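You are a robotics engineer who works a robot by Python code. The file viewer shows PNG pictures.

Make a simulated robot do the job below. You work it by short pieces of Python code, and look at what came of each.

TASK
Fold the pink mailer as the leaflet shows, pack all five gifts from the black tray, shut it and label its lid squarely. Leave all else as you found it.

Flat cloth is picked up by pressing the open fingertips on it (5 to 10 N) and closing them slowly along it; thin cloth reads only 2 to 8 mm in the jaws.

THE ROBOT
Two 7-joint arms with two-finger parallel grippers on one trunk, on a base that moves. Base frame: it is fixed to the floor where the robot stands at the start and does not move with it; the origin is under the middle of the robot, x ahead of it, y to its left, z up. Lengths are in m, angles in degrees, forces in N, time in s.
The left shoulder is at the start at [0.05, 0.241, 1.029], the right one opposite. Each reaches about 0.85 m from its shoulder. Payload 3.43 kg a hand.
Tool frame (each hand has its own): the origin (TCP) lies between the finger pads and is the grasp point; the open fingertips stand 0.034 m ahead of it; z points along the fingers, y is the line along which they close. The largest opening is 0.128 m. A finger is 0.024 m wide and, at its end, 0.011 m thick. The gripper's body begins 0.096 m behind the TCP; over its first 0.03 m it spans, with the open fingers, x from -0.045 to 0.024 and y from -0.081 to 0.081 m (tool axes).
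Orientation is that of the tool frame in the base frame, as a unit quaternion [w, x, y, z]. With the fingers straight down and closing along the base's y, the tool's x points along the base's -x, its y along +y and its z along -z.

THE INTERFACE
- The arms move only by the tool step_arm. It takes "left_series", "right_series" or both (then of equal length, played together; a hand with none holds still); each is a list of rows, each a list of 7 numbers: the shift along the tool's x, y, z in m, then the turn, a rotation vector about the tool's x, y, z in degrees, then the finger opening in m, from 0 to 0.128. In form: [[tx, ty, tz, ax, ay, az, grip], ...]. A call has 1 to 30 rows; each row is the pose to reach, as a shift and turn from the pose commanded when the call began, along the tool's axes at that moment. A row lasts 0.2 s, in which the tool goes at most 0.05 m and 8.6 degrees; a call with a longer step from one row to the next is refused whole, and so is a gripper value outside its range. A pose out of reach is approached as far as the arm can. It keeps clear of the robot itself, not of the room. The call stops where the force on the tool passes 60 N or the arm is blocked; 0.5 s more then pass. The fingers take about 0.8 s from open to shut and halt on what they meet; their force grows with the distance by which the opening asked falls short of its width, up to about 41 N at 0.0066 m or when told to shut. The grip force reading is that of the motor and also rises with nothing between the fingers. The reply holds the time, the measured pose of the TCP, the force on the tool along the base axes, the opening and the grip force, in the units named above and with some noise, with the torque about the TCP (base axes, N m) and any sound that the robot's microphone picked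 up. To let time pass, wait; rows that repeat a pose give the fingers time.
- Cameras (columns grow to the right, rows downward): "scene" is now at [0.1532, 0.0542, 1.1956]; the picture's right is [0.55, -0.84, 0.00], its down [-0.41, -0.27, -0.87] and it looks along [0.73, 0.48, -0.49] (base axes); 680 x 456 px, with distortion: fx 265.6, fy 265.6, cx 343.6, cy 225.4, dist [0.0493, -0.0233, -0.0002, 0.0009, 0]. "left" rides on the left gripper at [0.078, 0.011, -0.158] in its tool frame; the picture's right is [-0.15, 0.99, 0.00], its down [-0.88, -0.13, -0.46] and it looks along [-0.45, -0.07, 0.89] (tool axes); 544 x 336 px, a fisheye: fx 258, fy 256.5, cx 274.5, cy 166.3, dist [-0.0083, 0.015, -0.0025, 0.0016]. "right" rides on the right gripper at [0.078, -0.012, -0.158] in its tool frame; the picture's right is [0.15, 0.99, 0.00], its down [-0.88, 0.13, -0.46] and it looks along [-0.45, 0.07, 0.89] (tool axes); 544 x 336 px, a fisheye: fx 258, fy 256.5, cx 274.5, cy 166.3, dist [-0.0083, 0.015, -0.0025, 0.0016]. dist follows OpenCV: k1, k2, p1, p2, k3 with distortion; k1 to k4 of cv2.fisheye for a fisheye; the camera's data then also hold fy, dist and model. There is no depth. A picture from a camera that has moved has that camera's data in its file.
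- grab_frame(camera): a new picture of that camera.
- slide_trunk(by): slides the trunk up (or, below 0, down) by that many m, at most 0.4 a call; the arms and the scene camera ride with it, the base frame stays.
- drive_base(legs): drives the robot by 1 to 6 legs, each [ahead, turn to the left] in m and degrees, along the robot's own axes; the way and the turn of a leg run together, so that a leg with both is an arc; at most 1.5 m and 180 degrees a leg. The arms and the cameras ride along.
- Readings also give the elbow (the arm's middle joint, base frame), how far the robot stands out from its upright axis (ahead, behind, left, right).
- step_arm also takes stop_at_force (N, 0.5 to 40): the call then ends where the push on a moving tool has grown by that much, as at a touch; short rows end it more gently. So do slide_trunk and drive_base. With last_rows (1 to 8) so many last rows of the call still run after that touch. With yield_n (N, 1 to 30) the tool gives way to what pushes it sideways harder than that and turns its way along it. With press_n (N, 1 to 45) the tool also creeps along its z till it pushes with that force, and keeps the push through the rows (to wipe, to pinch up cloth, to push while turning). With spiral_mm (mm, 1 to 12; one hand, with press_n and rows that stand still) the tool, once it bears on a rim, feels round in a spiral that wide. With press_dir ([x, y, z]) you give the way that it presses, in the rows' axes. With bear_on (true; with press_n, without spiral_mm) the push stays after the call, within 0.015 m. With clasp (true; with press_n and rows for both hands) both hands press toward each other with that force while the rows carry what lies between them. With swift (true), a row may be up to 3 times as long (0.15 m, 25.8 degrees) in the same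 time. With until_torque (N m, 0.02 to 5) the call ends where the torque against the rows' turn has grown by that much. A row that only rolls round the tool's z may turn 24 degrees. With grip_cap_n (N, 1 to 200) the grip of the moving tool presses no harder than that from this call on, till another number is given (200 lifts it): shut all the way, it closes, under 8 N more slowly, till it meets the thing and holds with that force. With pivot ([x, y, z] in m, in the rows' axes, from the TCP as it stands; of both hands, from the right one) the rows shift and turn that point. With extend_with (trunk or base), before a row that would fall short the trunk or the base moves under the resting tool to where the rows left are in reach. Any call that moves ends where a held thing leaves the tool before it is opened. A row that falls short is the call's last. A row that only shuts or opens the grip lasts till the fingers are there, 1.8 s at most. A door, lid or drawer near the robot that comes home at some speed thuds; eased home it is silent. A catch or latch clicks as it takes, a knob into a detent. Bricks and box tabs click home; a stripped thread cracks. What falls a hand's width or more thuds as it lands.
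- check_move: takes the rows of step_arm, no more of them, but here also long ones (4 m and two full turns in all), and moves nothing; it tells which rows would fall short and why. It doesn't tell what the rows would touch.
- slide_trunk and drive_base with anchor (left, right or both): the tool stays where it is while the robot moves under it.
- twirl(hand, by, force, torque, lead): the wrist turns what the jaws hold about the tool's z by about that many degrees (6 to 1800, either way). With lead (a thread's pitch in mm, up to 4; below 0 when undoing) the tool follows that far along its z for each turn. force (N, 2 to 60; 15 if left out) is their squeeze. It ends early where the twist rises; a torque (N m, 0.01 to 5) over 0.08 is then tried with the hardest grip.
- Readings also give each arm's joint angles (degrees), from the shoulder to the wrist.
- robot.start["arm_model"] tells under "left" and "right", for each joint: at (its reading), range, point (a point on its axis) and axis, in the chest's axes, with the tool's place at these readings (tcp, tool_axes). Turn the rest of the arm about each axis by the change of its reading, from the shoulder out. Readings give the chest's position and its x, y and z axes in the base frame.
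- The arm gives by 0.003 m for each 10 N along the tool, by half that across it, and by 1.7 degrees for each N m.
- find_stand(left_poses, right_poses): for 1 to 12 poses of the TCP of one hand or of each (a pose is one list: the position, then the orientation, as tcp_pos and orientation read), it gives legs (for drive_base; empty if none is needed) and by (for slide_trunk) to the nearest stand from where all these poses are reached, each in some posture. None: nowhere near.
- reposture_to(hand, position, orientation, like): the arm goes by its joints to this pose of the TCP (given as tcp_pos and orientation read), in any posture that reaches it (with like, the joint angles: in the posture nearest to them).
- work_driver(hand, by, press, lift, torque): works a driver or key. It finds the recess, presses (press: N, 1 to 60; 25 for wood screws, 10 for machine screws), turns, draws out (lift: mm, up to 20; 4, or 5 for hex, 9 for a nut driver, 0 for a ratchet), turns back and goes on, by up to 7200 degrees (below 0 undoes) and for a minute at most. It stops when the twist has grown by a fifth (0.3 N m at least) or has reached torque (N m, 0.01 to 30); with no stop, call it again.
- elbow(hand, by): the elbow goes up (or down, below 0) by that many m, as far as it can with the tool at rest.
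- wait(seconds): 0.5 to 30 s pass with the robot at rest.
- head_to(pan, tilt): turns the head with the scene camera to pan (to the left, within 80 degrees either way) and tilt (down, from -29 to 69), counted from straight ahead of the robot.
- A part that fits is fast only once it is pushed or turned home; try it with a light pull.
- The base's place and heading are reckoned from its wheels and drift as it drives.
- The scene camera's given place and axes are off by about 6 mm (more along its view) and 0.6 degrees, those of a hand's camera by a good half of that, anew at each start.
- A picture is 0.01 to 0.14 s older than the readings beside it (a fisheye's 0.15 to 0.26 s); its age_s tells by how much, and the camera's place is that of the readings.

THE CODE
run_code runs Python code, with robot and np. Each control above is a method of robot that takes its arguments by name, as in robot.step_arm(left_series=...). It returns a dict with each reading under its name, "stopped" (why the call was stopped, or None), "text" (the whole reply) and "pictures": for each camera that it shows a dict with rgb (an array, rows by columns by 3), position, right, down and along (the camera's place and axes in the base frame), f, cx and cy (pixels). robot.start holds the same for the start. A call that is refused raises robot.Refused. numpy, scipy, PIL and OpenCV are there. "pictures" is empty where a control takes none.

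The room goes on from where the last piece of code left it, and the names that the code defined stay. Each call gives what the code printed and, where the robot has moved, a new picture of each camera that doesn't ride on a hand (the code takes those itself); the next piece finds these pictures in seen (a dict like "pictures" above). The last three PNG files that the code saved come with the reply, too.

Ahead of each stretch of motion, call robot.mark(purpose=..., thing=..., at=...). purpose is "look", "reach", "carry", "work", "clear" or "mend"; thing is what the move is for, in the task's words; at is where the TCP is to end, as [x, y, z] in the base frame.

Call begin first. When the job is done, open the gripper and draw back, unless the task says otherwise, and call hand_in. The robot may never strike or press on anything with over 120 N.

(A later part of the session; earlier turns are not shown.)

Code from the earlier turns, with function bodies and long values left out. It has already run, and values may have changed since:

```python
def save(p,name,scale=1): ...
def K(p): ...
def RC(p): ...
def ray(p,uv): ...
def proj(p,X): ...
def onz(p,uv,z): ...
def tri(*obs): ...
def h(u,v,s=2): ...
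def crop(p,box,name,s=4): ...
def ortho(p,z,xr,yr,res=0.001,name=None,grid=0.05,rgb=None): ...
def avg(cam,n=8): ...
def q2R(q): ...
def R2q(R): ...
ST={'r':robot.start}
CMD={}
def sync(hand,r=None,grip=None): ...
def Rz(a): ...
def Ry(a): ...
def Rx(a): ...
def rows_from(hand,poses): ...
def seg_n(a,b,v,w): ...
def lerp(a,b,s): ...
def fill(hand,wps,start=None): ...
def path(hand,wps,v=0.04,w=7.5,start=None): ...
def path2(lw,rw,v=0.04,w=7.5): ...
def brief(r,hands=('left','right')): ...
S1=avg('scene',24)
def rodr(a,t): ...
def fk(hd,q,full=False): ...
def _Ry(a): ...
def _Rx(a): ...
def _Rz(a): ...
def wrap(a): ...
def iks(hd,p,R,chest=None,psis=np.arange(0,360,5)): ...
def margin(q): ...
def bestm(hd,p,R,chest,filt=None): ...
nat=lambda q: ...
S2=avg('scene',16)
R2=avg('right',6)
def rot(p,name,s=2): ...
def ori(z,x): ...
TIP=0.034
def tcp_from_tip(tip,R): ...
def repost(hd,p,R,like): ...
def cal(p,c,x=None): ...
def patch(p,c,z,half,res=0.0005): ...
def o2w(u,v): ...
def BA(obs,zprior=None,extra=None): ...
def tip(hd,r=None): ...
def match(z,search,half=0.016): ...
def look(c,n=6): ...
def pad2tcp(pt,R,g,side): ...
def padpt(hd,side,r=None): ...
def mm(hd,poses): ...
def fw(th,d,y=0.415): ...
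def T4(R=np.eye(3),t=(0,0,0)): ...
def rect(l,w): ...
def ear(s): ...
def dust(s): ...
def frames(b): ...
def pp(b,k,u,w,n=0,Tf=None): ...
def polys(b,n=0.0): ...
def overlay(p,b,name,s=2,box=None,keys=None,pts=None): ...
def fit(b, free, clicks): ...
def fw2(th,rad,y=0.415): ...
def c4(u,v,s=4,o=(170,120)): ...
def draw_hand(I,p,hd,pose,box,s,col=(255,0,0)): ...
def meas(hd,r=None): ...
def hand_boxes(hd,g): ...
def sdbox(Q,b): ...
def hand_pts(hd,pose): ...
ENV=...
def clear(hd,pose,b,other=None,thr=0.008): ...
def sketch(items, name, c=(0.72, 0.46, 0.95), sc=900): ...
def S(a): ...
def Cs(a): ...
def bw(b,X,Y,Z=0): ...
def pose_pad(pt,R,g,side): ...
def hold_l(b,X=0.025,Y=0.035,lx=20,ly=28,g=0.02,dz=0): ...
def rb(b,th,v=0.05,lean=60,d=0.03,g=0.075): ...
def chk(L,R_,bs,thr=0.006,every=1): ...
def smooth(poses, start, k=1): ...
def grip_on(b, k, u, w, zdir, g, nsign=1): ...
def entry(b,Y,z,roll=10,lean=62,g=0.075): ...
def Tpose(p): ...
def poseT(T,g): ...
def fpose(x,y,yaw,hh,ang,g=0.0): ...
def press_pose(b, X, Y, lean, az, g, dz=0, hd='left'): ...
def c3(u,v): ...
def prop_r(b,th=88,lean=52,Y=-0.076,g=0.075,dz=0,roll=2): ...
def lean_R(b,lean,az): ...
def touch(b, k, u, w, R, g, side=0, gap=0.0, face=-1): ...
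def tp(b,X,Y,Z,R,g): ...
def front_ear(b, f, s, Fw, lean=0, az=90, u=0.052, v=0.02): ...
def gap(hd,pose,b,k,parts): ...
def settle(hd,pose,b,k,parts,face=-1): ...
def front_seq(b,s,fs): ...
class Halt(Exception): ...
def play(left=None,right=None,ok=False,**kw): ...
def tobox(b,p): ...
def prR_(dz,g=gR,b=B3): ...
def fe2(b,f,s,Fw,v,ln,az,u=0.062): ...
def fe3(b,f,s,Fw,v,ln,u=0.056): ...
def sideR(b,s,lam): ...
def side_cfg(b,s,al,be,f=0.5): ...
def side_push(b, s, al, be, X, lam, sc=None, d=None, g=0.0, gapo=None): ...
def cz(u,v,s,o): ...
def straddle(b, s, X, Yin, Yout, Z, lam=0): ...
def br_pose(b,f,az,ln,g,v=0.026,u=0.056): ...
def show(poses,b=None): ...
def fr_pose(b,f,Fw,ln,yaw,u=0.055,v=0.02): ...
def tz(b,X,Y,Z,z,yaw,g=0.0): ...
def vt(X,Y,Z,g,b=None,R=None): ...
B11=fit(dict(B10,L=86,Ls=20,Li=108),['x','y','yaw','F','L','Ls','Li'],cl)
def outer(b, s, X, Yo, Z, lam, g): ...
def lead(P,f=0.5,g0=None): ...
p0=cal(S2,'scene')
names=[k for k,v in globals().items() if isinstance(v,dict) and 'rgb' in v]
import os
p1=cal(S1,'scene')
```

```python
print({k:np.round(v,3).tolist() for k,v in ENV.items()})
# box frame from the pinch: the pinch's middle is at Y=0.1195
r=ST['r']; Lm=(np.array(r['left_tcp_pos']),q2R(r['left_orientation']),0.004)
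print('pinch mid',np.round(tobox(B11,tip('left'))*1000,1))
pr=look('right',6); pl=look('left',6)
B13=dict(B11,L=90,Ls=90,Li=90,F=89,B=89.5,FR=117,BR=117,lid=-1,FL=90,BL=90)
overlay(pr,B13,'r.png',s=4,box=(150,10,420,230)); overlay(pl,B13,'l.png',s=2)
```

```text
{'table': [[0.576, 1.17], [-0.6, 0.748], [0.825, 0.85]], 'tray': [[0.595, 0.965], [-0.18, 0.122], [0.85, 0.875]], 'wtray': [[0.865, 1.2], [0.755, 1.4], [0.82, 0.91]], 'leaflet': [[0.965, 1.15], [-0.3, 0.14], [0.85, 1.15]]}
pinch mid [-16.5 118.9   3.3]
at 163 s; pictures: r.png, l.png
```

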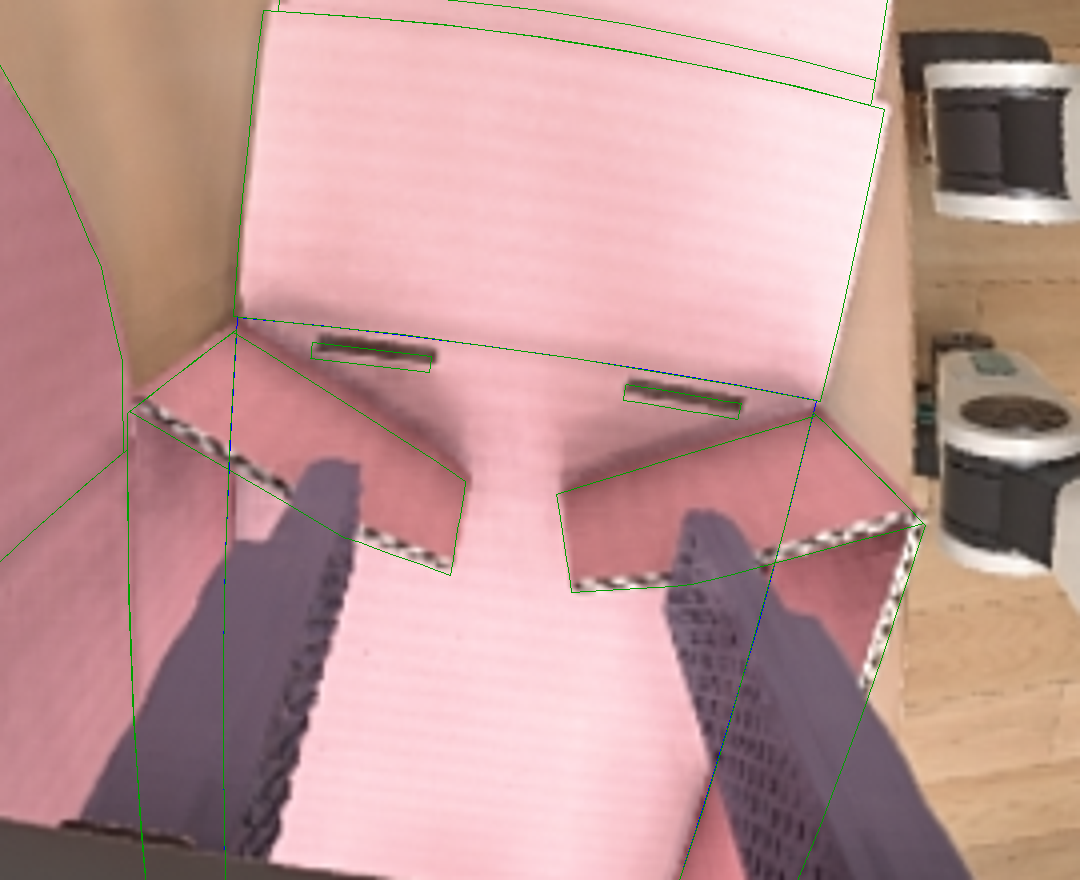

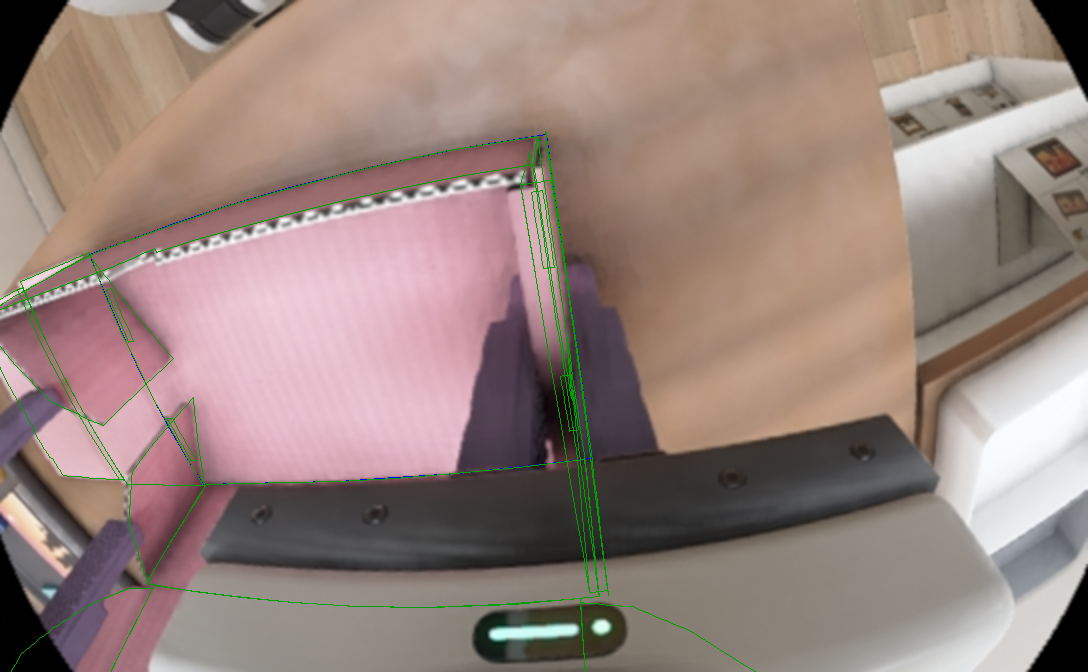

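```python
d=Rz(B13['yaw'])@np.array([-0.001,-0.0013,0]); B13=dict(B13,x=B11['x']+d[0],y=B11['y']+d[1],FR=85,BR=85,F=88,B=88)
def rolled(b,ang):
    piv=bw(b,0,0.1245,-0.0015); Rr_=Rz(b['yaw'])@Rx(-ang)@Rz(-b['yaw'])
    o=piv+Rr_@(bw(b,0,0,0)-piv); return dict(b,x=o[0],y=o[1],z=o[2],roll=-ang),(lambda p:(piv+Rr_@(p[0]-piv),Rr_@p[1],p[2]))
ROLL=5.0
Bro,fro=rolled(B13,ROLL)
def rp(b,X,Y,Z,az,lam,g):
    R=Rz(b['yaw'])@ori([0,S(lam),-Cs(lam)],[Cs(az),S(az),0]); return tp(b,X,Y,Z,R,g)
XR=-0.012
wp=[rp(B13,-0.002,-0.106,0.090,-90,0,.064),rp(B13,-0.006,-0.125,0.104,-97,2,.06),rp(B13,XR,-0.24,0.105,-140,19,.02),rp(B13,XR,-0.315,0.075,-170,32,0.0),rp(B13,XR,-0.322,0.035,-180,36,0.0),rp(B13,XR,-0.314,0.014,-180,36,0.0)]
Rr=smooth(path('right',wp,v=0.035,w=7.8),CMD['right'],1); n=len(Rr)
ang=np.clip((np.arange(n)-5)/(n-8),0,1)*ROLL
Lr=[rolled(B13,a)[1]((Lm[0]+np.array([0,0,-0.001 if a==0 else 0.0005]),Lm[1],0.004)) for a in ang]
Lr[0]=lerp(CMD['left'],Lr[0],0.5)
chk(Lr,Rr,[rolled(B13,a)[0] for a in ang],thr=0.009); print(mm('right',Rr))
```

```text
-2.5, 'f+2/L': -2.8, 'f+3/L': -2.8, 'f-1/L': 3.4, 'f-2/L': 3.6, 'f-3/L': 3.8, 'f+2/Ls': 3.5, 'f+3/Ls': -2.8, 'f-2/Ls': 3.6, 'f-3/Ls': -3.2, 'f+1/Li': 4.4, 'f+2/Li': 4.2, 'f+3/Li': 4.2, 'f-1/Li': -3.6, 'f-2/Li': -3.4, 'f-3/Li': -3.2, 'f+1/table': 0.3, 'f-1/table': 0.2} R {'f+1/FR': 7.5, 'f-1/BR': 7.3}
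1 L {'f+1/base': 0.7, 'f-1/base': 0.6, 'f+1/FL': 0.8, 'f+2/FL': 0.4, 'f+3/FL': 2.1, 'f-1/FL': -0.1, 'f-2/FL': 0.2, 'f-3/FL': 2.2, 'f+1/BL': 7.3, 'f+2/BL': 8.2, 'f-1/BL': 7.1, 'f-2/BL': 8.0, 'f+1/L': -2.6, 'f+2/L': -3.1, 'f+3/L': -3.1, 'f-1/L': 3.4, 'f-2/L': 3.7, 'f-3/L': 4.1, 'f+2/Ls': 0.0, 'f+3/Ls': -3.1, 'f-2/Ls': 0.1, 'f-3/Ls': -2.9, 'f+1/Li': 4.3, 'f+2/Li': 3.9, 'f+3/Li': 3.9, 'f-1/Li': -3.6, 'f-2/Li': -3.3, 'f-3/Li': -2.9, 'f+1/table': 3.7, 'f-1/table': 3.6} R {}
2 L {'f+1/base': 0.7, 'f-1/base': 0.6, 'f+1/FL': 0.8, 'f+2/FL': 0.4, 'f+3/FL': 2.1, 'f-1/FL': -0.1, 'f-2/FL': 0.2, 'f-3/FL': 2.2, 'f+1/BL': 7.3, 'f+2/BL': 8.2, 'f-1/BL': 7.1, 'f-2/BL': 8.0, 'f+1/L': -2.6, 'f+2/L': -3.1, 'f+3/L': -3.1, 'f-1/L': 3.4, 'f-2/L': 3.7, 'f-3/L': 4.1, 'f+2/Ls': 0.0, 'f+3/Ls': -3.1, 'f-2/Ls': 0.1, 'f-3/Ls': -2.9, 'f+1/Li': 4.3, 'f+2/Li': 3.9, 'f+3/Li': 3.9, 'f-1/Li': -3.6, 'f-2/Li': -3.3, 'f-3/Li': -2.9, 'f+1/table': 3.7, 'f-1/table': 3.6} R {}
3 L {'f+1/base': 0.7, 'f-1/base': 0.6, 'f+1/FL': 0.8, 'f+2/FL': 0.4, 'f+3/FL': 2.1, 'f-1/FL': -0.1, 'f-2/FL': 0.2, 'f-3/FL': 2.2, 'f+1/BL': 7.3, 'f+2/BL': 8.2, 'f-1/BL': 7.1, 'f-2/BL': 8.0, 'f+1/L': -2.6, 'f+2/L': -3.1, 'f+3/L': -3.1, 'f-1/L': 3.4, 'f-2/L': 3.7, 'f-3/L': 4.1, 'f+2/Ls': 0.0, 'f+3/Ls': -3.1, 'f-2/Ls': 0.1, 'f-3/Ls': -2.9, 'f+1/Li': 4.3, 'f+2/Li': 3.9, 'f+3/Li': 3.9, 'f-1/Li': -3.6, 'f-2/Li': -3.3, 'f-3/Li': -2.9, 'f+1/table': 3.7, 'f-1/table': 3.6} R {}
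4 L {'f+1/base': 0.7, 'f-1/base': 0.6, 'f+1/FL': 0.8, 'f+2/FL': 0.4, 'f+3/FL': 2.1, 'f-1/FL': -0.1, 'f-2/FL': 0.2, 'f-3/FL': 2.2, 'f+1/BL': 7.3, 'f+2/BL': 8.2, 'f-1/BL': 7.1, 'f-2/BL': 8.0, 'f+1/L': -2.6, 'f+2/L': -3.1, 'f+3/L': -3.1, 'f-1/L': 3.4, 'f-2/L': 3.7, 'f-3/L': 4.1, 'f+2/Ls': 0.0, 'f+3/Ls': -3.1, 'f-2/Ls': 0.1, 'f-3/Ls': -2.9, 'f+1/Li': 4.3, 'f+2/Li': 3.9, 'f+3/Li': 3.9, 'f-1/Li': -3.6, 'f-2/Li': -3.3, 'f-3/Li': -2.9, 'f+1/table': 3.7, 'f-1/table': 3.6} R {}
5 L {'f+1/base': 0.7, 'f-1/base': 0.6, 'f+1/FL': 0.8, 'f+2/FL': 0.4, 'f+3/FL': 2.1, 'f-1/FL': -0.1, 'f-2/FL': 0.2, 'f-3/FL': 2.2, 'f+1/BL': 7.3, 'f+2/BL': 8.2, 'f-1/BL': 7.1, 'f-2/BL': 8.0, 'f+1/L': -2.6, 'f+2/L': -3.1, 'f+3/L': -3.1, 'f-1/L': 3.4, 'f-2/L': 3.7, 'f-3/L': 4.1, 'f+2/Ls': 0.0, 'f+3/Ls': -3.1, 'f-2/Ls': 0.1, 'f-3/Ls': -2.9, 'f+1/Li': 4.3, 'f+2/Li': 3.9, 'f+3/Li': 3.9, 'f-1/Li': -3.6, 'f-2/Li': -3.3, 'f-3/Li': -2.9, 'f+1/table': 3.7, 'f-1/table': 3.6} R {}
6 L {'f+1/base': 2.2, 'f-1/base': 2.1, 'f+1/FL': 0.8, 'f+2/FL': 0.5, 'f+3/FL': 3.2, 'f-1/FL': -0.2, 'f-2/FL': 0.2, 'f-3/FL': 3.3, 'f+1/BL': 7.3, 'f+2/BL': 8.2, 'f-1/BL': 7.1, 'f-2/BL': 8.1, 'f+1/L': -2.7, 'f+2/L': -3.1, 'f+3/L': -1.8, 'f-1/L': 3.3, 'f-2/L': 3.7, 'f-3/L': 4.1, 'f+2/Ls': -1.5, 'f+3/Ls': -1.8, 'f-2/Ls': -1.4, 'f-3/Ls': -1.9, 'f+1/Li': 4.3, 'f+2/Li': 3.9, 'f+3/Li': 3.9, 'f-1/Li': -3.6, 'f-2/Li': -3.3, 'f-3/Li': -1.9, 'f+1/table': 5.2, 'f-1/table': 5.2} R {}
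7 L {'f+1/base': 2.2, 'f-1/base': 2.1, 'f+1/FL': 0.8, 'f+2/FL': 0.5, 'f+3/FL': 3.2, 'f-1/FL': -0.2, 'f-2/FL': 0.2, 'f-3/FL': 3.3, 'f+1/BL': 7.3, 'f+2/BL': 8.2, 'f-1/BL': 7.1, 'f-2/BL': 8.1, 'f+1/L': -2.7, 'f+2/L': -3.1, 'f+3/L': -1.8, 'f-1/L': 3.3, 'f-2/L': 3.7, 'f-3/L': 4.1, 'f+2/Ls': -1.5, 'f+3/Ls': -1.8, 'f-2/Ls': -1.4, 'f-3/Ls': -1.9, 'f+1/Li': 4.3, 'f+2/Li': 3.9, 'f+3/Li': 3.9, 'f-1/Li': -3.6, 'f-2/Li': -3.3, 'f-3/Li': -1.9, 'f+1/table': 5.1, 'f-1/table': 5.3} R {}
8 L {'f+1/base': 2.2, 'f-1/base': 2.1, 'f+1/FL': 0.8, 'f+2/FL': 0.5, 'f+3/FL': 3.2, 'f-1/FL': -0.2, 'f-2/FL': 0.2, 'f-3/FL': 3.3, 'f+1/BL': 7.3, 'f+2/BL': 8.2, 'f-1/BL': 7.1, 'f-2/BL': 8.1, 'f+1/L': -2.7, 'f+2/L': -3.1, 'f+3/L': -1.8, 'f-1/L': 3.3, 'f-2/L': 3.7, 'f-3/L': 4.1, 'f+2/Ls': -1.5, 'f+3/Ls': -1.8, 'f-2/Ls': -1.4, 'f-3/Ls': -1.9, 'f+1/Li': 4.3, 'f+2/Li': 3.9, 'f+3/Li': 3.9, 'f-1/Li': -3.6, 'f-2/Li': -3.3, 'f-3/Li': -1.9, 'f+1/table': 5.0, 'f-1/table': 5.3} R {}
9 L {'f+1/base': 2.2, 'f-1/base': 2.1, 'f+1/FL': 0.8, 'f+2/FL': 0.5, 'f+3/FL': 3.2, 'f-1/FL': -0.2, 'f-2/FL': 0.2, 'f-3/FL': 3.3, 'f+1/BL': 7.3, 'f+2/BL': 8.2, 'f-1/BL': 7.1, 'f-2/BL': 8.1, 'f+1/L': -2.7, 'f+2/L': -3.1, 'f+3/L': -1.8, 'f-1/L': 3.3, 'f-2/L': 3.7, 'f-3/L': 4.1, 'f+2/Ls': -1.5, 'f+3/Ls': -1.8, 'f-2/Ls': -1.4, 'f-3/Ls': -1.9, 'f+1/Li': 4.3, 'f+2/Li': 3.9, 'f+3/Li': 3.9, 'f-1/Li': -3.6, 'f-2/Li': -3.3, 'f-3/Li': -1.9, 'f+1/table': 5.0, 'f-1/table': 5.4} R {}
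10 L {'f+1/base': 2.2, 'f-1/base': 2.1, 'f+1/FL': 0.8, 'f+2/FL': 0.5, 'f+3/FL': 3.2, 'f-1/FL': -0.2, 'f-2/FL': 0.2, 'f-3/FL': 3.3, 'f+1/BL': 7.3, 'f+2/BL': 8.2, 'f-1/BL': 7.1, 'f-2/BL': 8.1, 'f+1/L': -2.7, 'f+2/L': -3.1, 'f+3/L': -1.8, 'f-1/L': 3.3, 'f-2/L': 3.7, 'f-3/L': 4.1, 'f+2/Ls': -1.5, 'f+3/Ls': -1.8, 'f-2/Ls': -1.4, 'f-3/Ls': -1.9, 'f+1/Li': 4.3, 'f+2/Li': 3.9, 'f+3/Li': 3.9, 'f-1/Li': -3.6, 'f-2/Li': -3.3, 'f-3/Li': -1.9, 'f+1/table': 4.9, 'f-1/table': 5.5} R {}
11 L {'f+1/base': 2.2, 'f-1/base': 2.1, 'f+1/FL': 0.8, 'f+2/FL': 0.5, 'f+3/FL': 3.2, 'f-1/FL': -0.2, 'f-2/FL': 0.2, 'f-3/FL': 3.3, 'f+1/BL': 7.3, 'f+2/BL': 8.2, 'f-1/BL': 7.1, 'f-2/BL': 8.1, 'f+1/L': -2.7, 'f+2/L': -3.1, 'f+3/L': -1.8, 'f-1/L': 3.3, 'f-2/L': 3.7, 'f-3/L': 4.1, 'f+2/Ls': -1.5, 'f+3/Ls': -1.8, 'f-2/Ls': -1.4, 'f-3/Ls': -1.9, 'f+1/Li': 4.3, 'f+2/Li': 3.9, 'f+3/Li': 3.9, 'f-1/Li': -3.6, 'f-2/Li': -3.3, 'f-3/Li': -1.9, 'f+1/table': 4.8, 'f-1/table': 5.5} R {}
12 L {'f+1/base': 2.2, 'f-1/base': 2.1, 'f+1/FL': 0.8, 'f+2/FL': 0.5, 'f+3/FL': 3.2, 'f-1/FL': -0.2, 'f-2/FL': 0.2, 'f-3/FL': 3.3, 'f+1/BL': 7.3, 'f+2/BL': 8.2, 'f-1/BL': 7.1, 'f-2/BL': 8.1, 'f+1/L': -2.7, 'f+2/L': -3.1, 'f+3/L': -1.8, 'f-1/L': 3.3, 'f-2/L': 3.7, 'f-3/L': 4.1, 'f+2/Ls': -1.5, 'f+3/Ls': -1.8, 'f-2/Ls': -1.4, 'f-3/Ls': -1.9, 'f+1/Li': 4.3, 'f+2/Li': 3.9, 'f+3/Li': 3.9, 'f-1/Li': -3.6, 'f-2/Li': -3.3, 'f-3/Li': -1.9, 'f+1/table': 4.7, 'f-1/table': 5.6} R {}
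13 L {'f+1/base': 2.2, 'f-1/base': 2.1, 'f+1/FL': 0.8, 'f+2/FL': 0.5, 'f+3/FL': 3.2, 'f-1/FL': -0.2, 'f-2/FL': 0.2, 'f-3/FL': 3.3, 'f+1/BL': 7.3, 'f+2/BL': 8.2, 'f-1/BL': 7.1, 'f-2/BL': 8.1, 'f+1/L': -2.7, 'f+2/L': -3.1, 'f+3/L': -1.8, 'f-1/L': 3.3, 'f-2/L': 3.7, 'f-3/L': 4.1, 'f+2/Ls': -1.5, 'f+3/Ls': -1.8, 'f-2/Ls': -1.4, 'f-3/Ls': -1.9, 'f+1/Li': 4.3, 'f+2/Li': 3.9, 'f+3/Li': 3.9, 'f-1/Li': -3.6, 'f-2/Li': -3.3, 'f-3/Li': -1.9, 'f+1/table': 4.6, 'f-1/table': 5.6} R {}
14 L {'f+1/base': 2.2, 'f-1/base': 2.1, 'f+1/FL': 0.8, 'f+2/FL': 0.5, 'f+3/FL': 3.2, 'f-1/FL': -0.2, 'f-2/FL': 0.2, 'f-3/FL': 3.3, 'f+1/BL': 7.3, 'f+2/BL': 8.2, 'f-1/BL': 7.1, 'f-2/BL': 8.1, 'f+1/L': -2.7, 'f+2/L': -3.1, 'f+3/L': -1.8, 'f-1/L': 3.3, 'f-2/L': 3.7, 'f-3/L': 4.1, 'f+2/Ls': -1.5, 'f+3/Ls': -1.8, 'f-2/Ls': -1.4, 'f-3/Ls': -1.9, 'f+1/Li': 4.3, 'f+2/Li': 3.9, 'f+3/Li': 3.9, 'f-1/Li': -3.6, 'f-2/Li': -3.3, 'f-3/Li': -1.9, 'f+1/table': 4.5, 'f-1/table': 5.7} R {}
15 L {'f+1/base': 2.2, 'f-1/base': 2.1, 'f+1/FL': 0.8, 'f+2/FL': 0.5, 'f+3/FL': 3.2, 'f-1/FL': -0.2, 'f-2/FL': 0.2, 'f-3/FL': 3.3, 'f+1/BL': 7.3, 'f+2/BL': 8.2, 'f-1/BL': 7.1, 'f-2/BL': 8.1, 'f+1/L': -2.7, 'f+2/L': -3.1, 'f+3/L': -1.8, 'f-1/L': 3.3, 'f-2/L': 3.7, 'f-3/L': 4.1, 'f+2/Ls': -1.5, 'f+3/Ls': -1.8, 'f-2/Ls': -1.4, 'f-3/Ls': -1.9, 'f+1/Li': 4.3, 'f+2/Li': 3.9, 'f+3/Li': 3.9, 'f-1/Li': -3.6, 'f-2/Li': -3.3, 'f-3/Li': -1.9, 'f+1/table': 4.5, 'f-1/table': 5.7} R {}
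16 L {'f+1/base': 2.2, 'f-1/base': 2.1, 'f+1/FL': 0.8, 'f+2/FL': 0.5, 'f+3/FL': 3.2, 'f-1/FL': -0.2, 'f-2/FL': 0.2, 'f-3/FL': 3.3, 'f+1/BL': 7.3, 'f+2/BL': 8.2, 'f-1/BL': 7.1, 'f-2/BL': 8.1, 'f+1/L': -2.7, 'f+2/L': -3.1, 'f+3/L': -1.8, 'f-1/L': 3.3, 'f-2/L': 3.7, 'f-3/L': 4.1, 'f+2/Ls': -1.5, 'f+3/Ls': -1.8, 'f-2/Ls': -1.4, 'f-3/Ls': -1.9, 'f+1/Li': 4.3, 'f+2/Li': 3.9, 'f+3/Li': 3.9, 'f-1/Li': -3.6, 'f-2/Li': -3.3, 'f-3/Li': -1.9, 'f+1/table': 4.5, 'f-1/table': 5.7} R {}
17 rows; every row is in reach
[34, 36, 32, 29, 26, 24, 21, 19, 18, 17, 18, 18, 19, 21, 22, 24, 26]
at 163 s; pictures: scene
```

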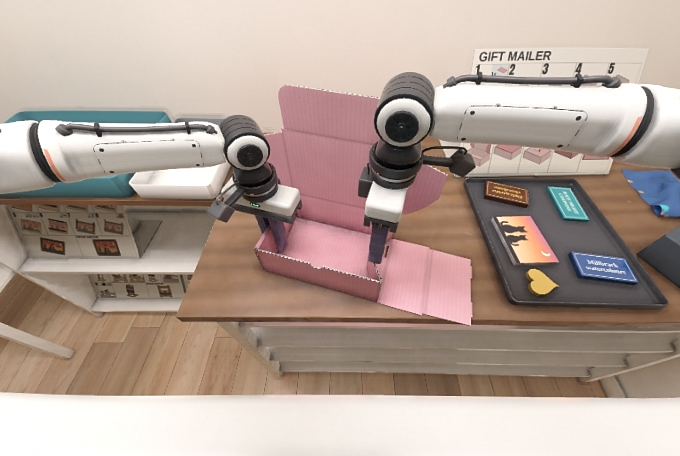

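```python
robot.mark(purpose='reach',thing='right side flap of the pink mailer',at=[float(v) for v in Rr[-1][0]])
r=play(left=Lr+[Lr[-1]]*2,right=Rr+[Rr[-1]]*2)
ps=look('scene',6); pl=look('left',6); pr=look('right',6)
overlay(ps,Bro,'s.png',s=3,box=(200,60,560,350)); overlay(pr,Bro,'r.png',s=2); overlay(pl,Bro,'l.png',s=2)
print(np.round(tobox(B13,tip('right'))*1000,1))
```

```text
left pos [0.7326 0.5877 0.8883] F [-0.4, 0.8, 23.8] T [0.25, 0.23, -0.02] w 0.009 ff 21.0 err [ 0.7 -0.2 -1.3] 0.6
  right pos [0.612  0.1471 0.8912] F [0.1, 0.5, 0.6] T [0.0, 0.0, 0.01] w 0.0 ff 31.7 err [-0.1  0.5 -1.8] 0.7
  > left_mean force: [-1.11, 1.42, 24.07]
  > right_mean force: [-0.34, 0.06, -0.25]
  > left joints allow a turn about the tool's z of: [210.0, -130.0]
  > right joints allow a turn about the tool's z of: [140.0, -200.0]
  > stops so far: 1, the hardest at 63 N
[ -12.1 -313.8   12. ]
at 167 s; pictures: scene, s.png, r.png, l.png
```

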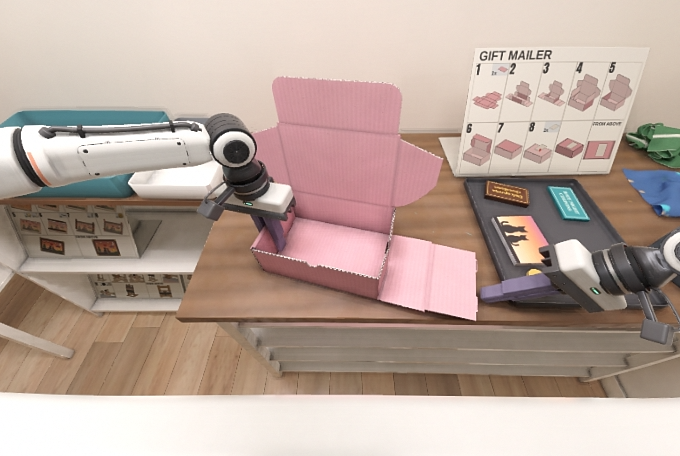

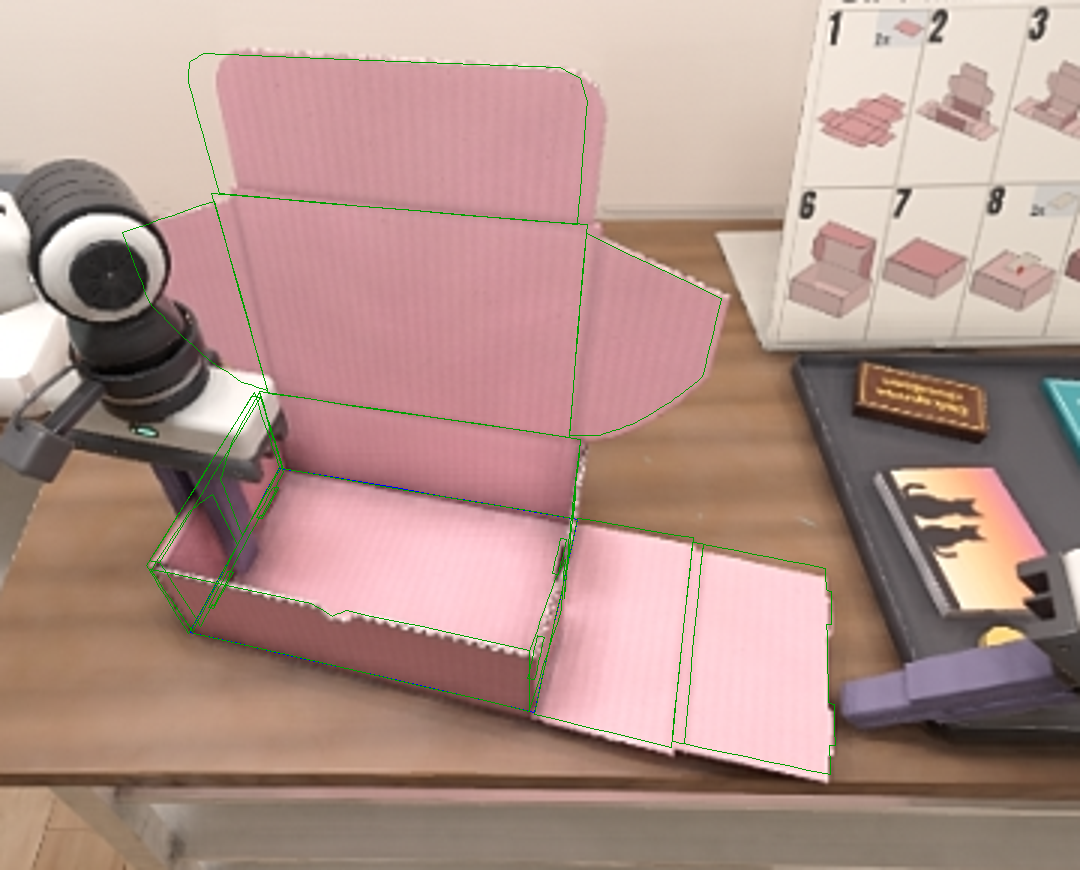

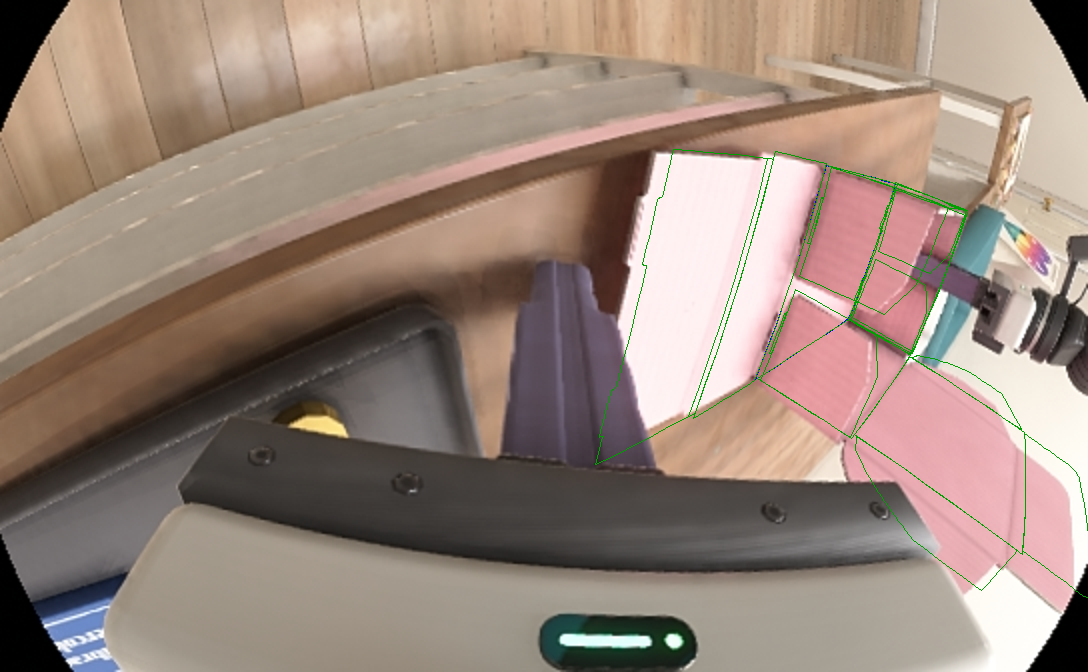

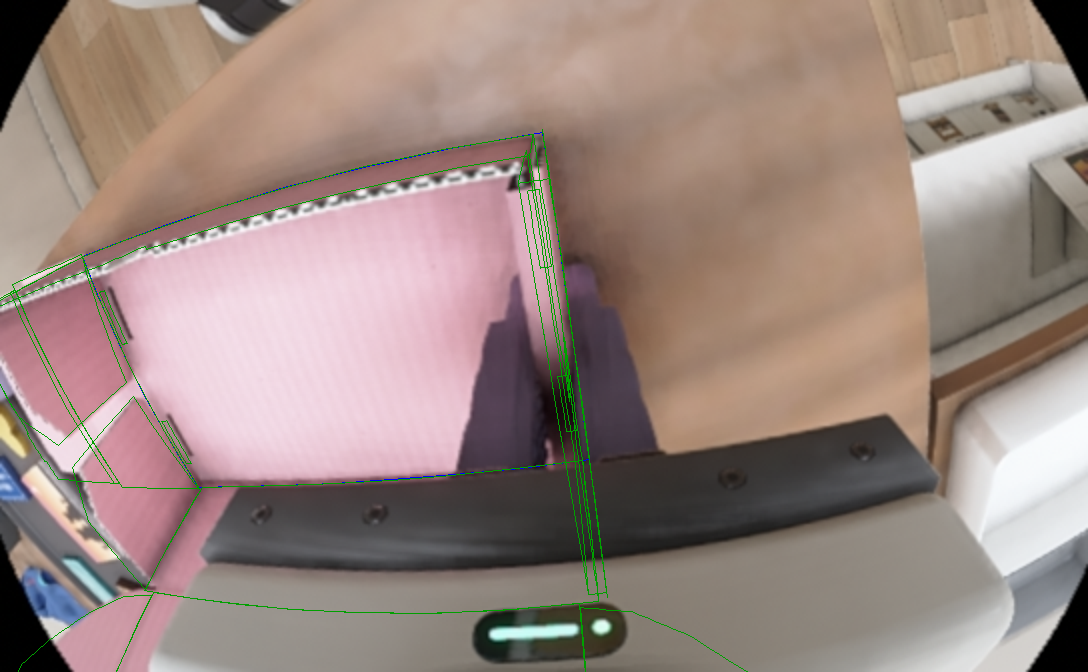

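```python
o=(200,60)
cl=[(ps,('Ri',0.0805,0.074),cz(827,575,3,o)),(ps,('Ri',0.0805,-0.074),cz(828,780,3,o)),(pr,('Ri',0.0805,-0.074),h(655,152)),(ps,('R',0.083,-0.0805),cz(673,752,3,o)),(ps,('R',0.083,0.0805),cz(692,543,3,o)),
    (ps,('F',0,0.1195),cz(535,716,3,o)),(ps,('F',0.083,0.1195),cz(538,657,3,o)),(ps,('F',0.083,-0.1195),cz(155,568,3,o)),(ps,('B',0.083,-0.1195),cz(587,440,3,o)),(ps,('lid',0.154,0.112),cz(232,196,3,o)),(ps,('lid',0.154,-0.112),cz(598,224,3,o)),
    (pr,('R',0.083,-0.0805),h(763,152)),(pr,('F',0,0.1195),h(826,166)),(pr,('B',0,-0.1195),h(757,378))]
b=fit(Bro,['x','y','yaw','roll','R','Ri','F','B','lid'],cl)
print('edge',np.round(tobox(B13,pp(b,'Ri',0.0805,0))*1000,1), np.round(tobox(B13,bw(b,0,0,0))*1000,1))
overlay(ps,b,'s.png',s=5,box=(240,180,500,330)); overlay(pr,b,'r.png',s=5,box=(260,60,500,240))
```

```text
{'x': np.float64(0.7139), 'y': np.float64(0.4633), 'yaw': np.float64(-15.4929), 'roll': np.float64(-4.0746), 'R': np.float64(-1.6656), 'Ri': np.float64(2.4297), 'F': np.float64(87.3094), 'B': np.float64(87.1078), 'lid': np.float64(-1.2239)} res [1.  1.4 1.7 0.6 0.9 1.3 1.1 0.8 0.5 4.1 0.3 1.  1.3 1.7]
edge [   1.3 -294.4   30.2] [ 0.4 -1.5 10.8]
at 167 s; pictures: s.png, r.png
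```

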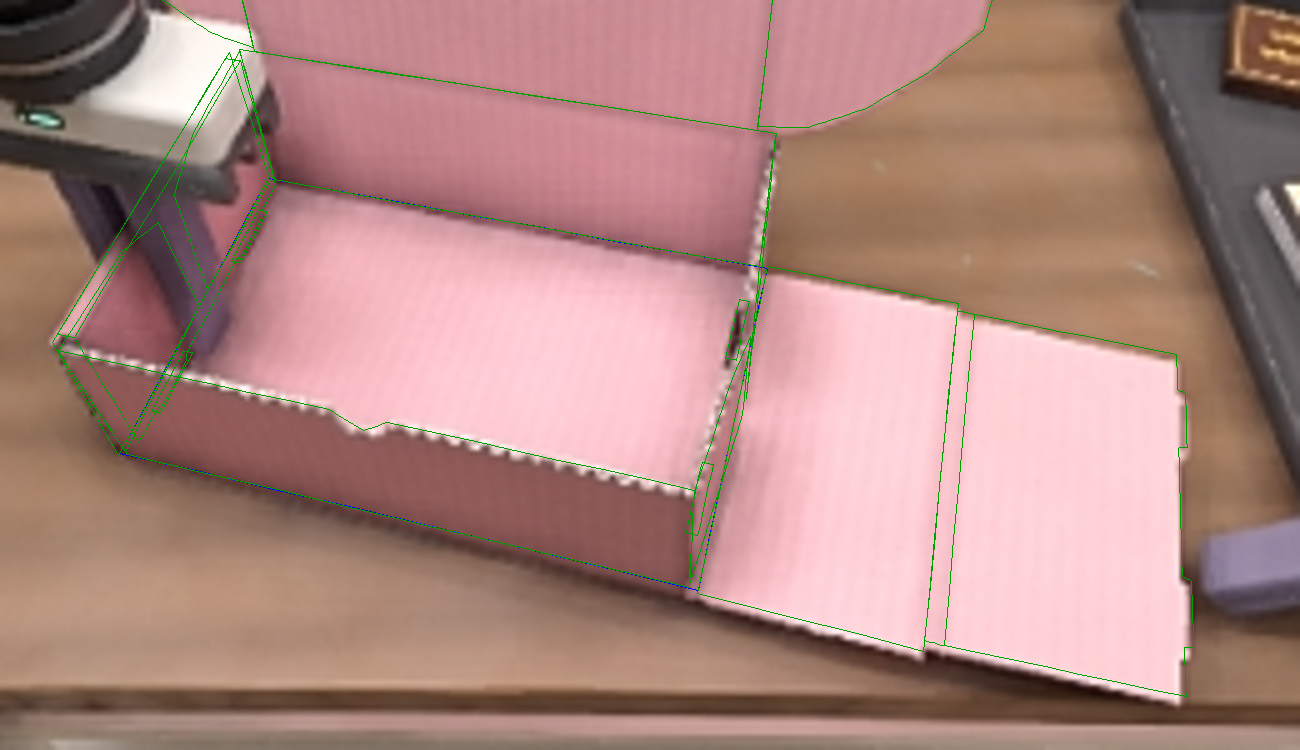

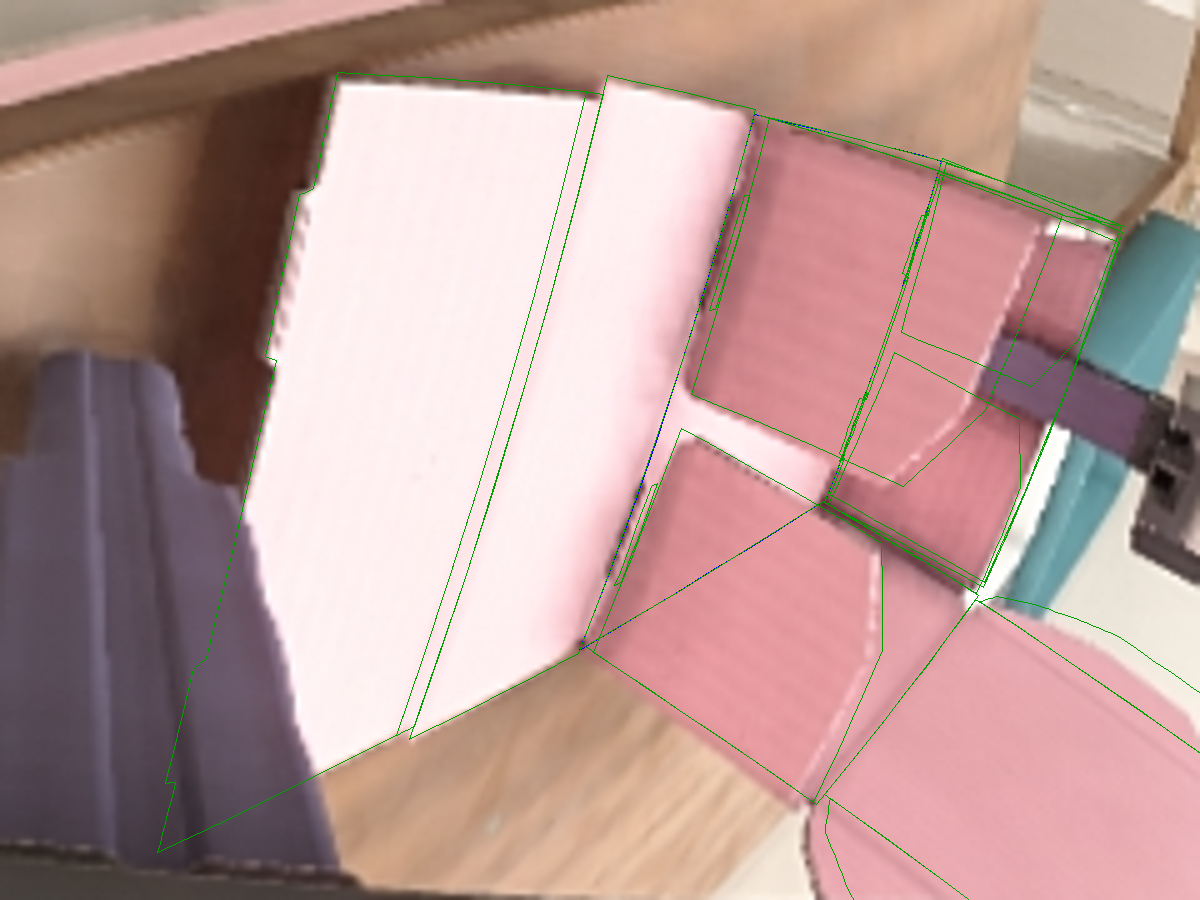

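```python
d=Rz(B13['yaw'])@np.array([0.0004,-0.001,0]); B14=dict(B13,x=B13['x']+d[0],y=B13['y']+d[1],F=87.3,B=87.1,lid=-1.2)
sch=[(8,4,36,None,.011,0),(15,7,36,None,.012,0),(23,11,35,None,.0135,0),(32,15,34,None,.014,0.0),(41,20,34,.0675,None,.006),(50,23,34,.0675,None,.016),(58,25,34,.0675,None,.028),(66,28,34,.0675,None,.040),
     (73,30,34,.0675,None,.052),(80,33,34,.0675,None,.062),(85,38,34,.0675,None,.069),(88.5,46,34,.0675,None,.072),(89.5,57,34,.060,None,.072),(89.5,68,33,.058,None,.072)]
sq=[side_push(B14,-1,al,be,XR,lam,sc=sc,d=dd,g=g) for al,be,lam,sc,dd,g in sch]
Rr=[p for p,_ in sq]
for p,bb in sq:
    O=tobox(B14,p[0]+p[1]@np.array([0,-p[2]/2,TIP])); I=tobox(B14,p[0]+p[1]@np.array([0,p[2]/2,TIP]))
    print(round(bb['R']),round(bb['Rs']*2),'I',np.round(I[1:]*1000),'O',np.round(O[1:]*1000),{k:v for k,v in clear('right',p,bb,CMD['left'],0.006).items()})
print(mm('right',Rr))
```

```text
8 4 I [-296.   13.] O [-296.   13.] {'f+1/Ri': 1.0}
15 7 I [-289.   37.] O [-289.   37.] {'f+1/Ri': 0.8}
23 11 I [-276.   63.] O [-276.   63.] {'f+1/Ri': 0.6}
32 15 I [-257.   90.] O [-257.   90.] {'f+1/Ri': 0.3}
41 20 I [-233.  112.] O [-238.  109.] {'f+1/Ri': 0.0}
50 23 I [-210.  128.] O [-223.  119.] {'f+1/Ri': 0.1}
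58 25 I [-188.  138.] O [-211.  122.] {'f+1/Ri': 0.1}
66 28 I [-164.  144.] O [-197.  122.] {'f+1/Ri': 0.1}
73 30 I [-143.  146.] O [-186.  117.] {'f+1/Ri': 0.1}
80 33 I [-121.  145.] O [-172.  111.] {'f+1/Ri': 0.1}
85 38 I [-102.  141.] O [-159.  102.] {'f+1/Ri': 0.1}
88 46 I [-85. 133.] O [-145.   92.] {'f+1/Ri': 0.1}
90 57 I [-71. 124.] O [-131.   83.] {'f-1/R': 5.7, 'f-1/Rs': 5.7, 'f+1/Ri': 0.0}
90 68 I [-67. 112.] O [-127.   73.] {'f-1/FR': 0.6, 'f-1/R': 2.3, 'f+1/Ri': 0.3}
[24, 22, 19, 17, 16, 16, 16, 16, 17, 18, 18, 19, 21, 21]
at 167 s; pictures: none, as the robot has not moved
```

```python
sch=sch[:8]+[(73,30,35,.0675,None,.054),(80,33,36,.0675,None,.065),(85,38,37,.0675,None,.073),(88.5,46,37,.0675,None,.076),(89.5,57,37,.059,None,.076),(89.5,67,37,.058,None,.076)]
sq=[side_push(B14,-1,al,be,XR,lam,sc=sc,d=dd,g=g) for al,be,lam,sc,dd,g in sch]
Rr=[p for p,_ in sq]
gs=[p[2] for p in Rr]; gs=[0,0,0,0.006,0.018,0.030,0.043,0.056,0.067,0.076,0.076,0.076,0.076,0.076]
Rr=[(p[0],p[1],g) for p,g in zip(Rr,gs)]
Lr=[rolled(B13,a)[1]((Lm[0]+np.array([0,0,dz]),Lm[1],0.004)) for a,dz in ((5,.001),(4.2,.002),(3,.003),(1.8,.004),(0.7,.004),(0,.004))]
robot.mark(purpose='work',thing='fold the right side wall up',at=[float(v) for v in Rr[-1][0]])
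r=play(left=Lr,right=Rr[:11]+[Rr[10]]*2)
ps=look('scene',6); pr=look('right',6)
overlay(ps,sq[10][1],'s.png',s=3,box=(200,60,560,350)); overlay(pr,sq[10][1],'r.png',s=2)
print(np.round(tobox(B14,padpt('right',1))*1000,1),np.round(tobox(B14,padpt('right',-1))*1000,1),np.round(tobox(B14,tip('left'))*1000,1))
```

```text
left pos [0.7312 0.5844 0.8887] F [-0.3, 5.8, 17.3] T [-0.22, -0.03, 0.11] w 0.009 ff 22.1 err [ 0.2 -0.2 -4.1] 0.4
  right pos [0.6628 0.321  0.9969] F [0.1, -1.7, 0.9] T [0.03, -0.02, -0.05] w 0.0754 ff 0.1 err [ 1.3 -0.3 -0.1] 0.4
  > left_mean force: [-0.54, 5.62, 17.73]
  > right_mean force: [0.72, -0.91, 1.07]
  > left joints allow a turn about the tool's z of: [220.0, -120.0]
  > right joints allow a turn about the tool's z of: [100.0, -240.0]
  > stops so far: 1, the hardest at 63 N
[ -10.5 -100.8  140.8] [ -10.5 -161.2   95.6] [-15.6 120.9   3.2]
at 170 s; pictures: scene, s.png, r.png
```

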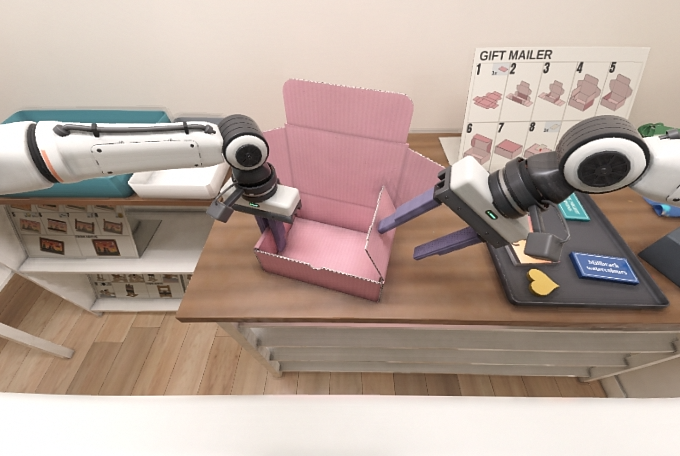

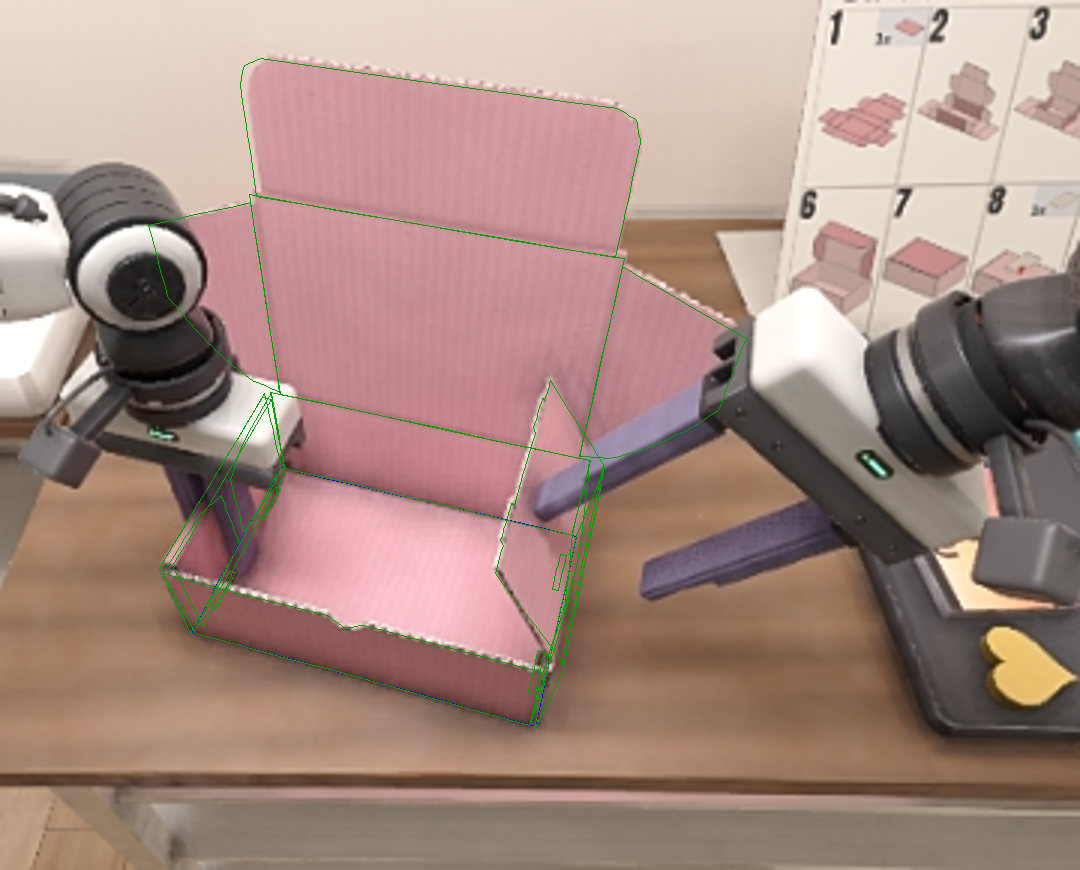

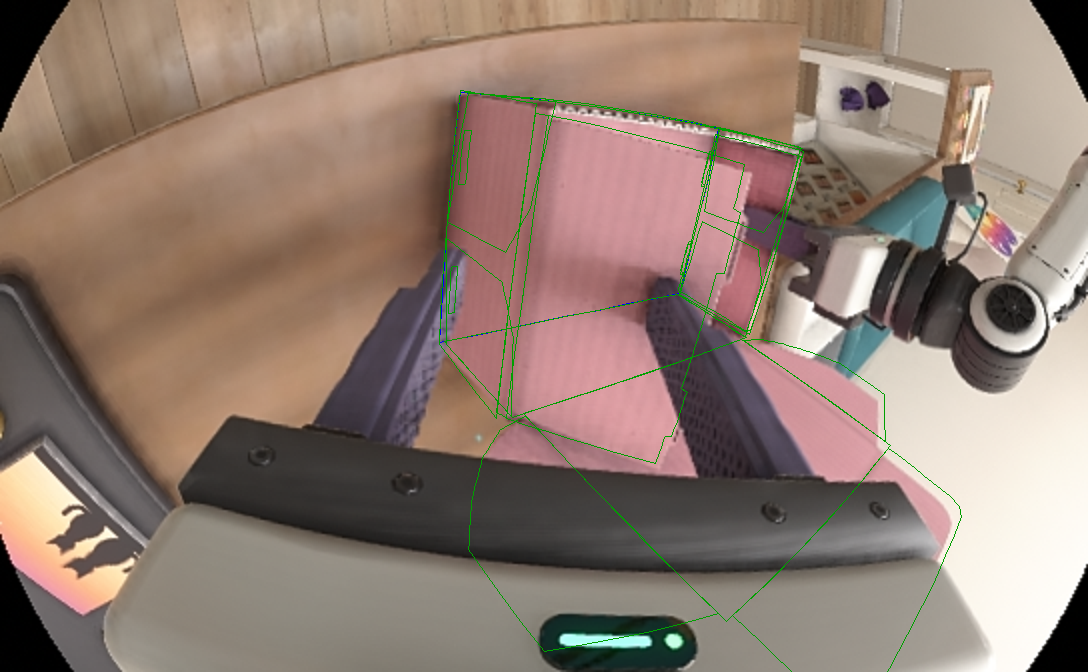

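```python
nom=[(.1275,.067,37,.070),(.128,.068,36,.060),(.128,.069,35,.050),(.128,.070,32,.041),(.1275,.070,27,.034),(.1265,.070,20,.029),(.1255,.070,12,.028),(.1245,.069,5,.028),(.124,.067,0,.028)]
P2=[outer(B14,-1,XR,*a) for a in nom]
gs=[.055,.045,.037,.031,.028,.028,.028,.028,.028]
P2=[(p[0],p[1],g) for p,g in zip(P2,gs)]
P1=[Rr[11],Rr[12],(Rr[13][0],Rr[13][1],0.066)]
robot.mark(purpose='work',thing='roll the right inner wall over',at=[float(v) for v in P2[-1][0]])
r=play(right=P1+P2+[P2[-1]]*2); brief(r,('left',))
b=side_cfg(B14,-1,90,130)
ps=look('scene',6); pr=look('right',8)
overlay(ps,b,'s.png',s=4,box=(230,130,480,330)); overlay(pr,None,'r.png',s=6,box=(190,45,370,200))
print(np.round(tobox(B14,padpt('right',1))*1000,1),np.round(tobox(B14,padpt('right',-1))*1000,1),np.round(tobox(B14,tip('left'))*1000,1))
```

```text
right pos [0.6731 0.3618 0.9542] F [0.2, -1.0, 7.4] T [0.04, 0.02, 0.01] w 0.0277 ff 0.9 err [0.4 0.6 1.7] 0.6
  > left_mean force: [-0.07, 5.39, 17.47]
  > right_mean force: [0.37, -0.91, 7.36]
  > right joints allow a turn about the tool's z of: [80.0, -260.0]
  > stops so far: 1, the hardest at 63 N
  left pos [0.7313 0.5846 0.8887] F [0.8, 5.4, 17.4] T [-0.2, -0.03, 0.03] w 0.009 ff 21.8 err [ 0.3  0.  -4.1] 0.3
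  > left_mean force: [-0.07, 5.39, 17.47]
  > right_mean force: [0.37, -0.91, 7.36]
  > right joints allow a turn about the tool's z of: [80.0, -260.0]
  > stops so far: 1, the hardest at 63 N
[-11.5 -95.4  68.7] [ -11.5 -123.1   68.7] [-15.6 121.2   3.2]
at 173 s; pictures: scene, s.png, r.png
```

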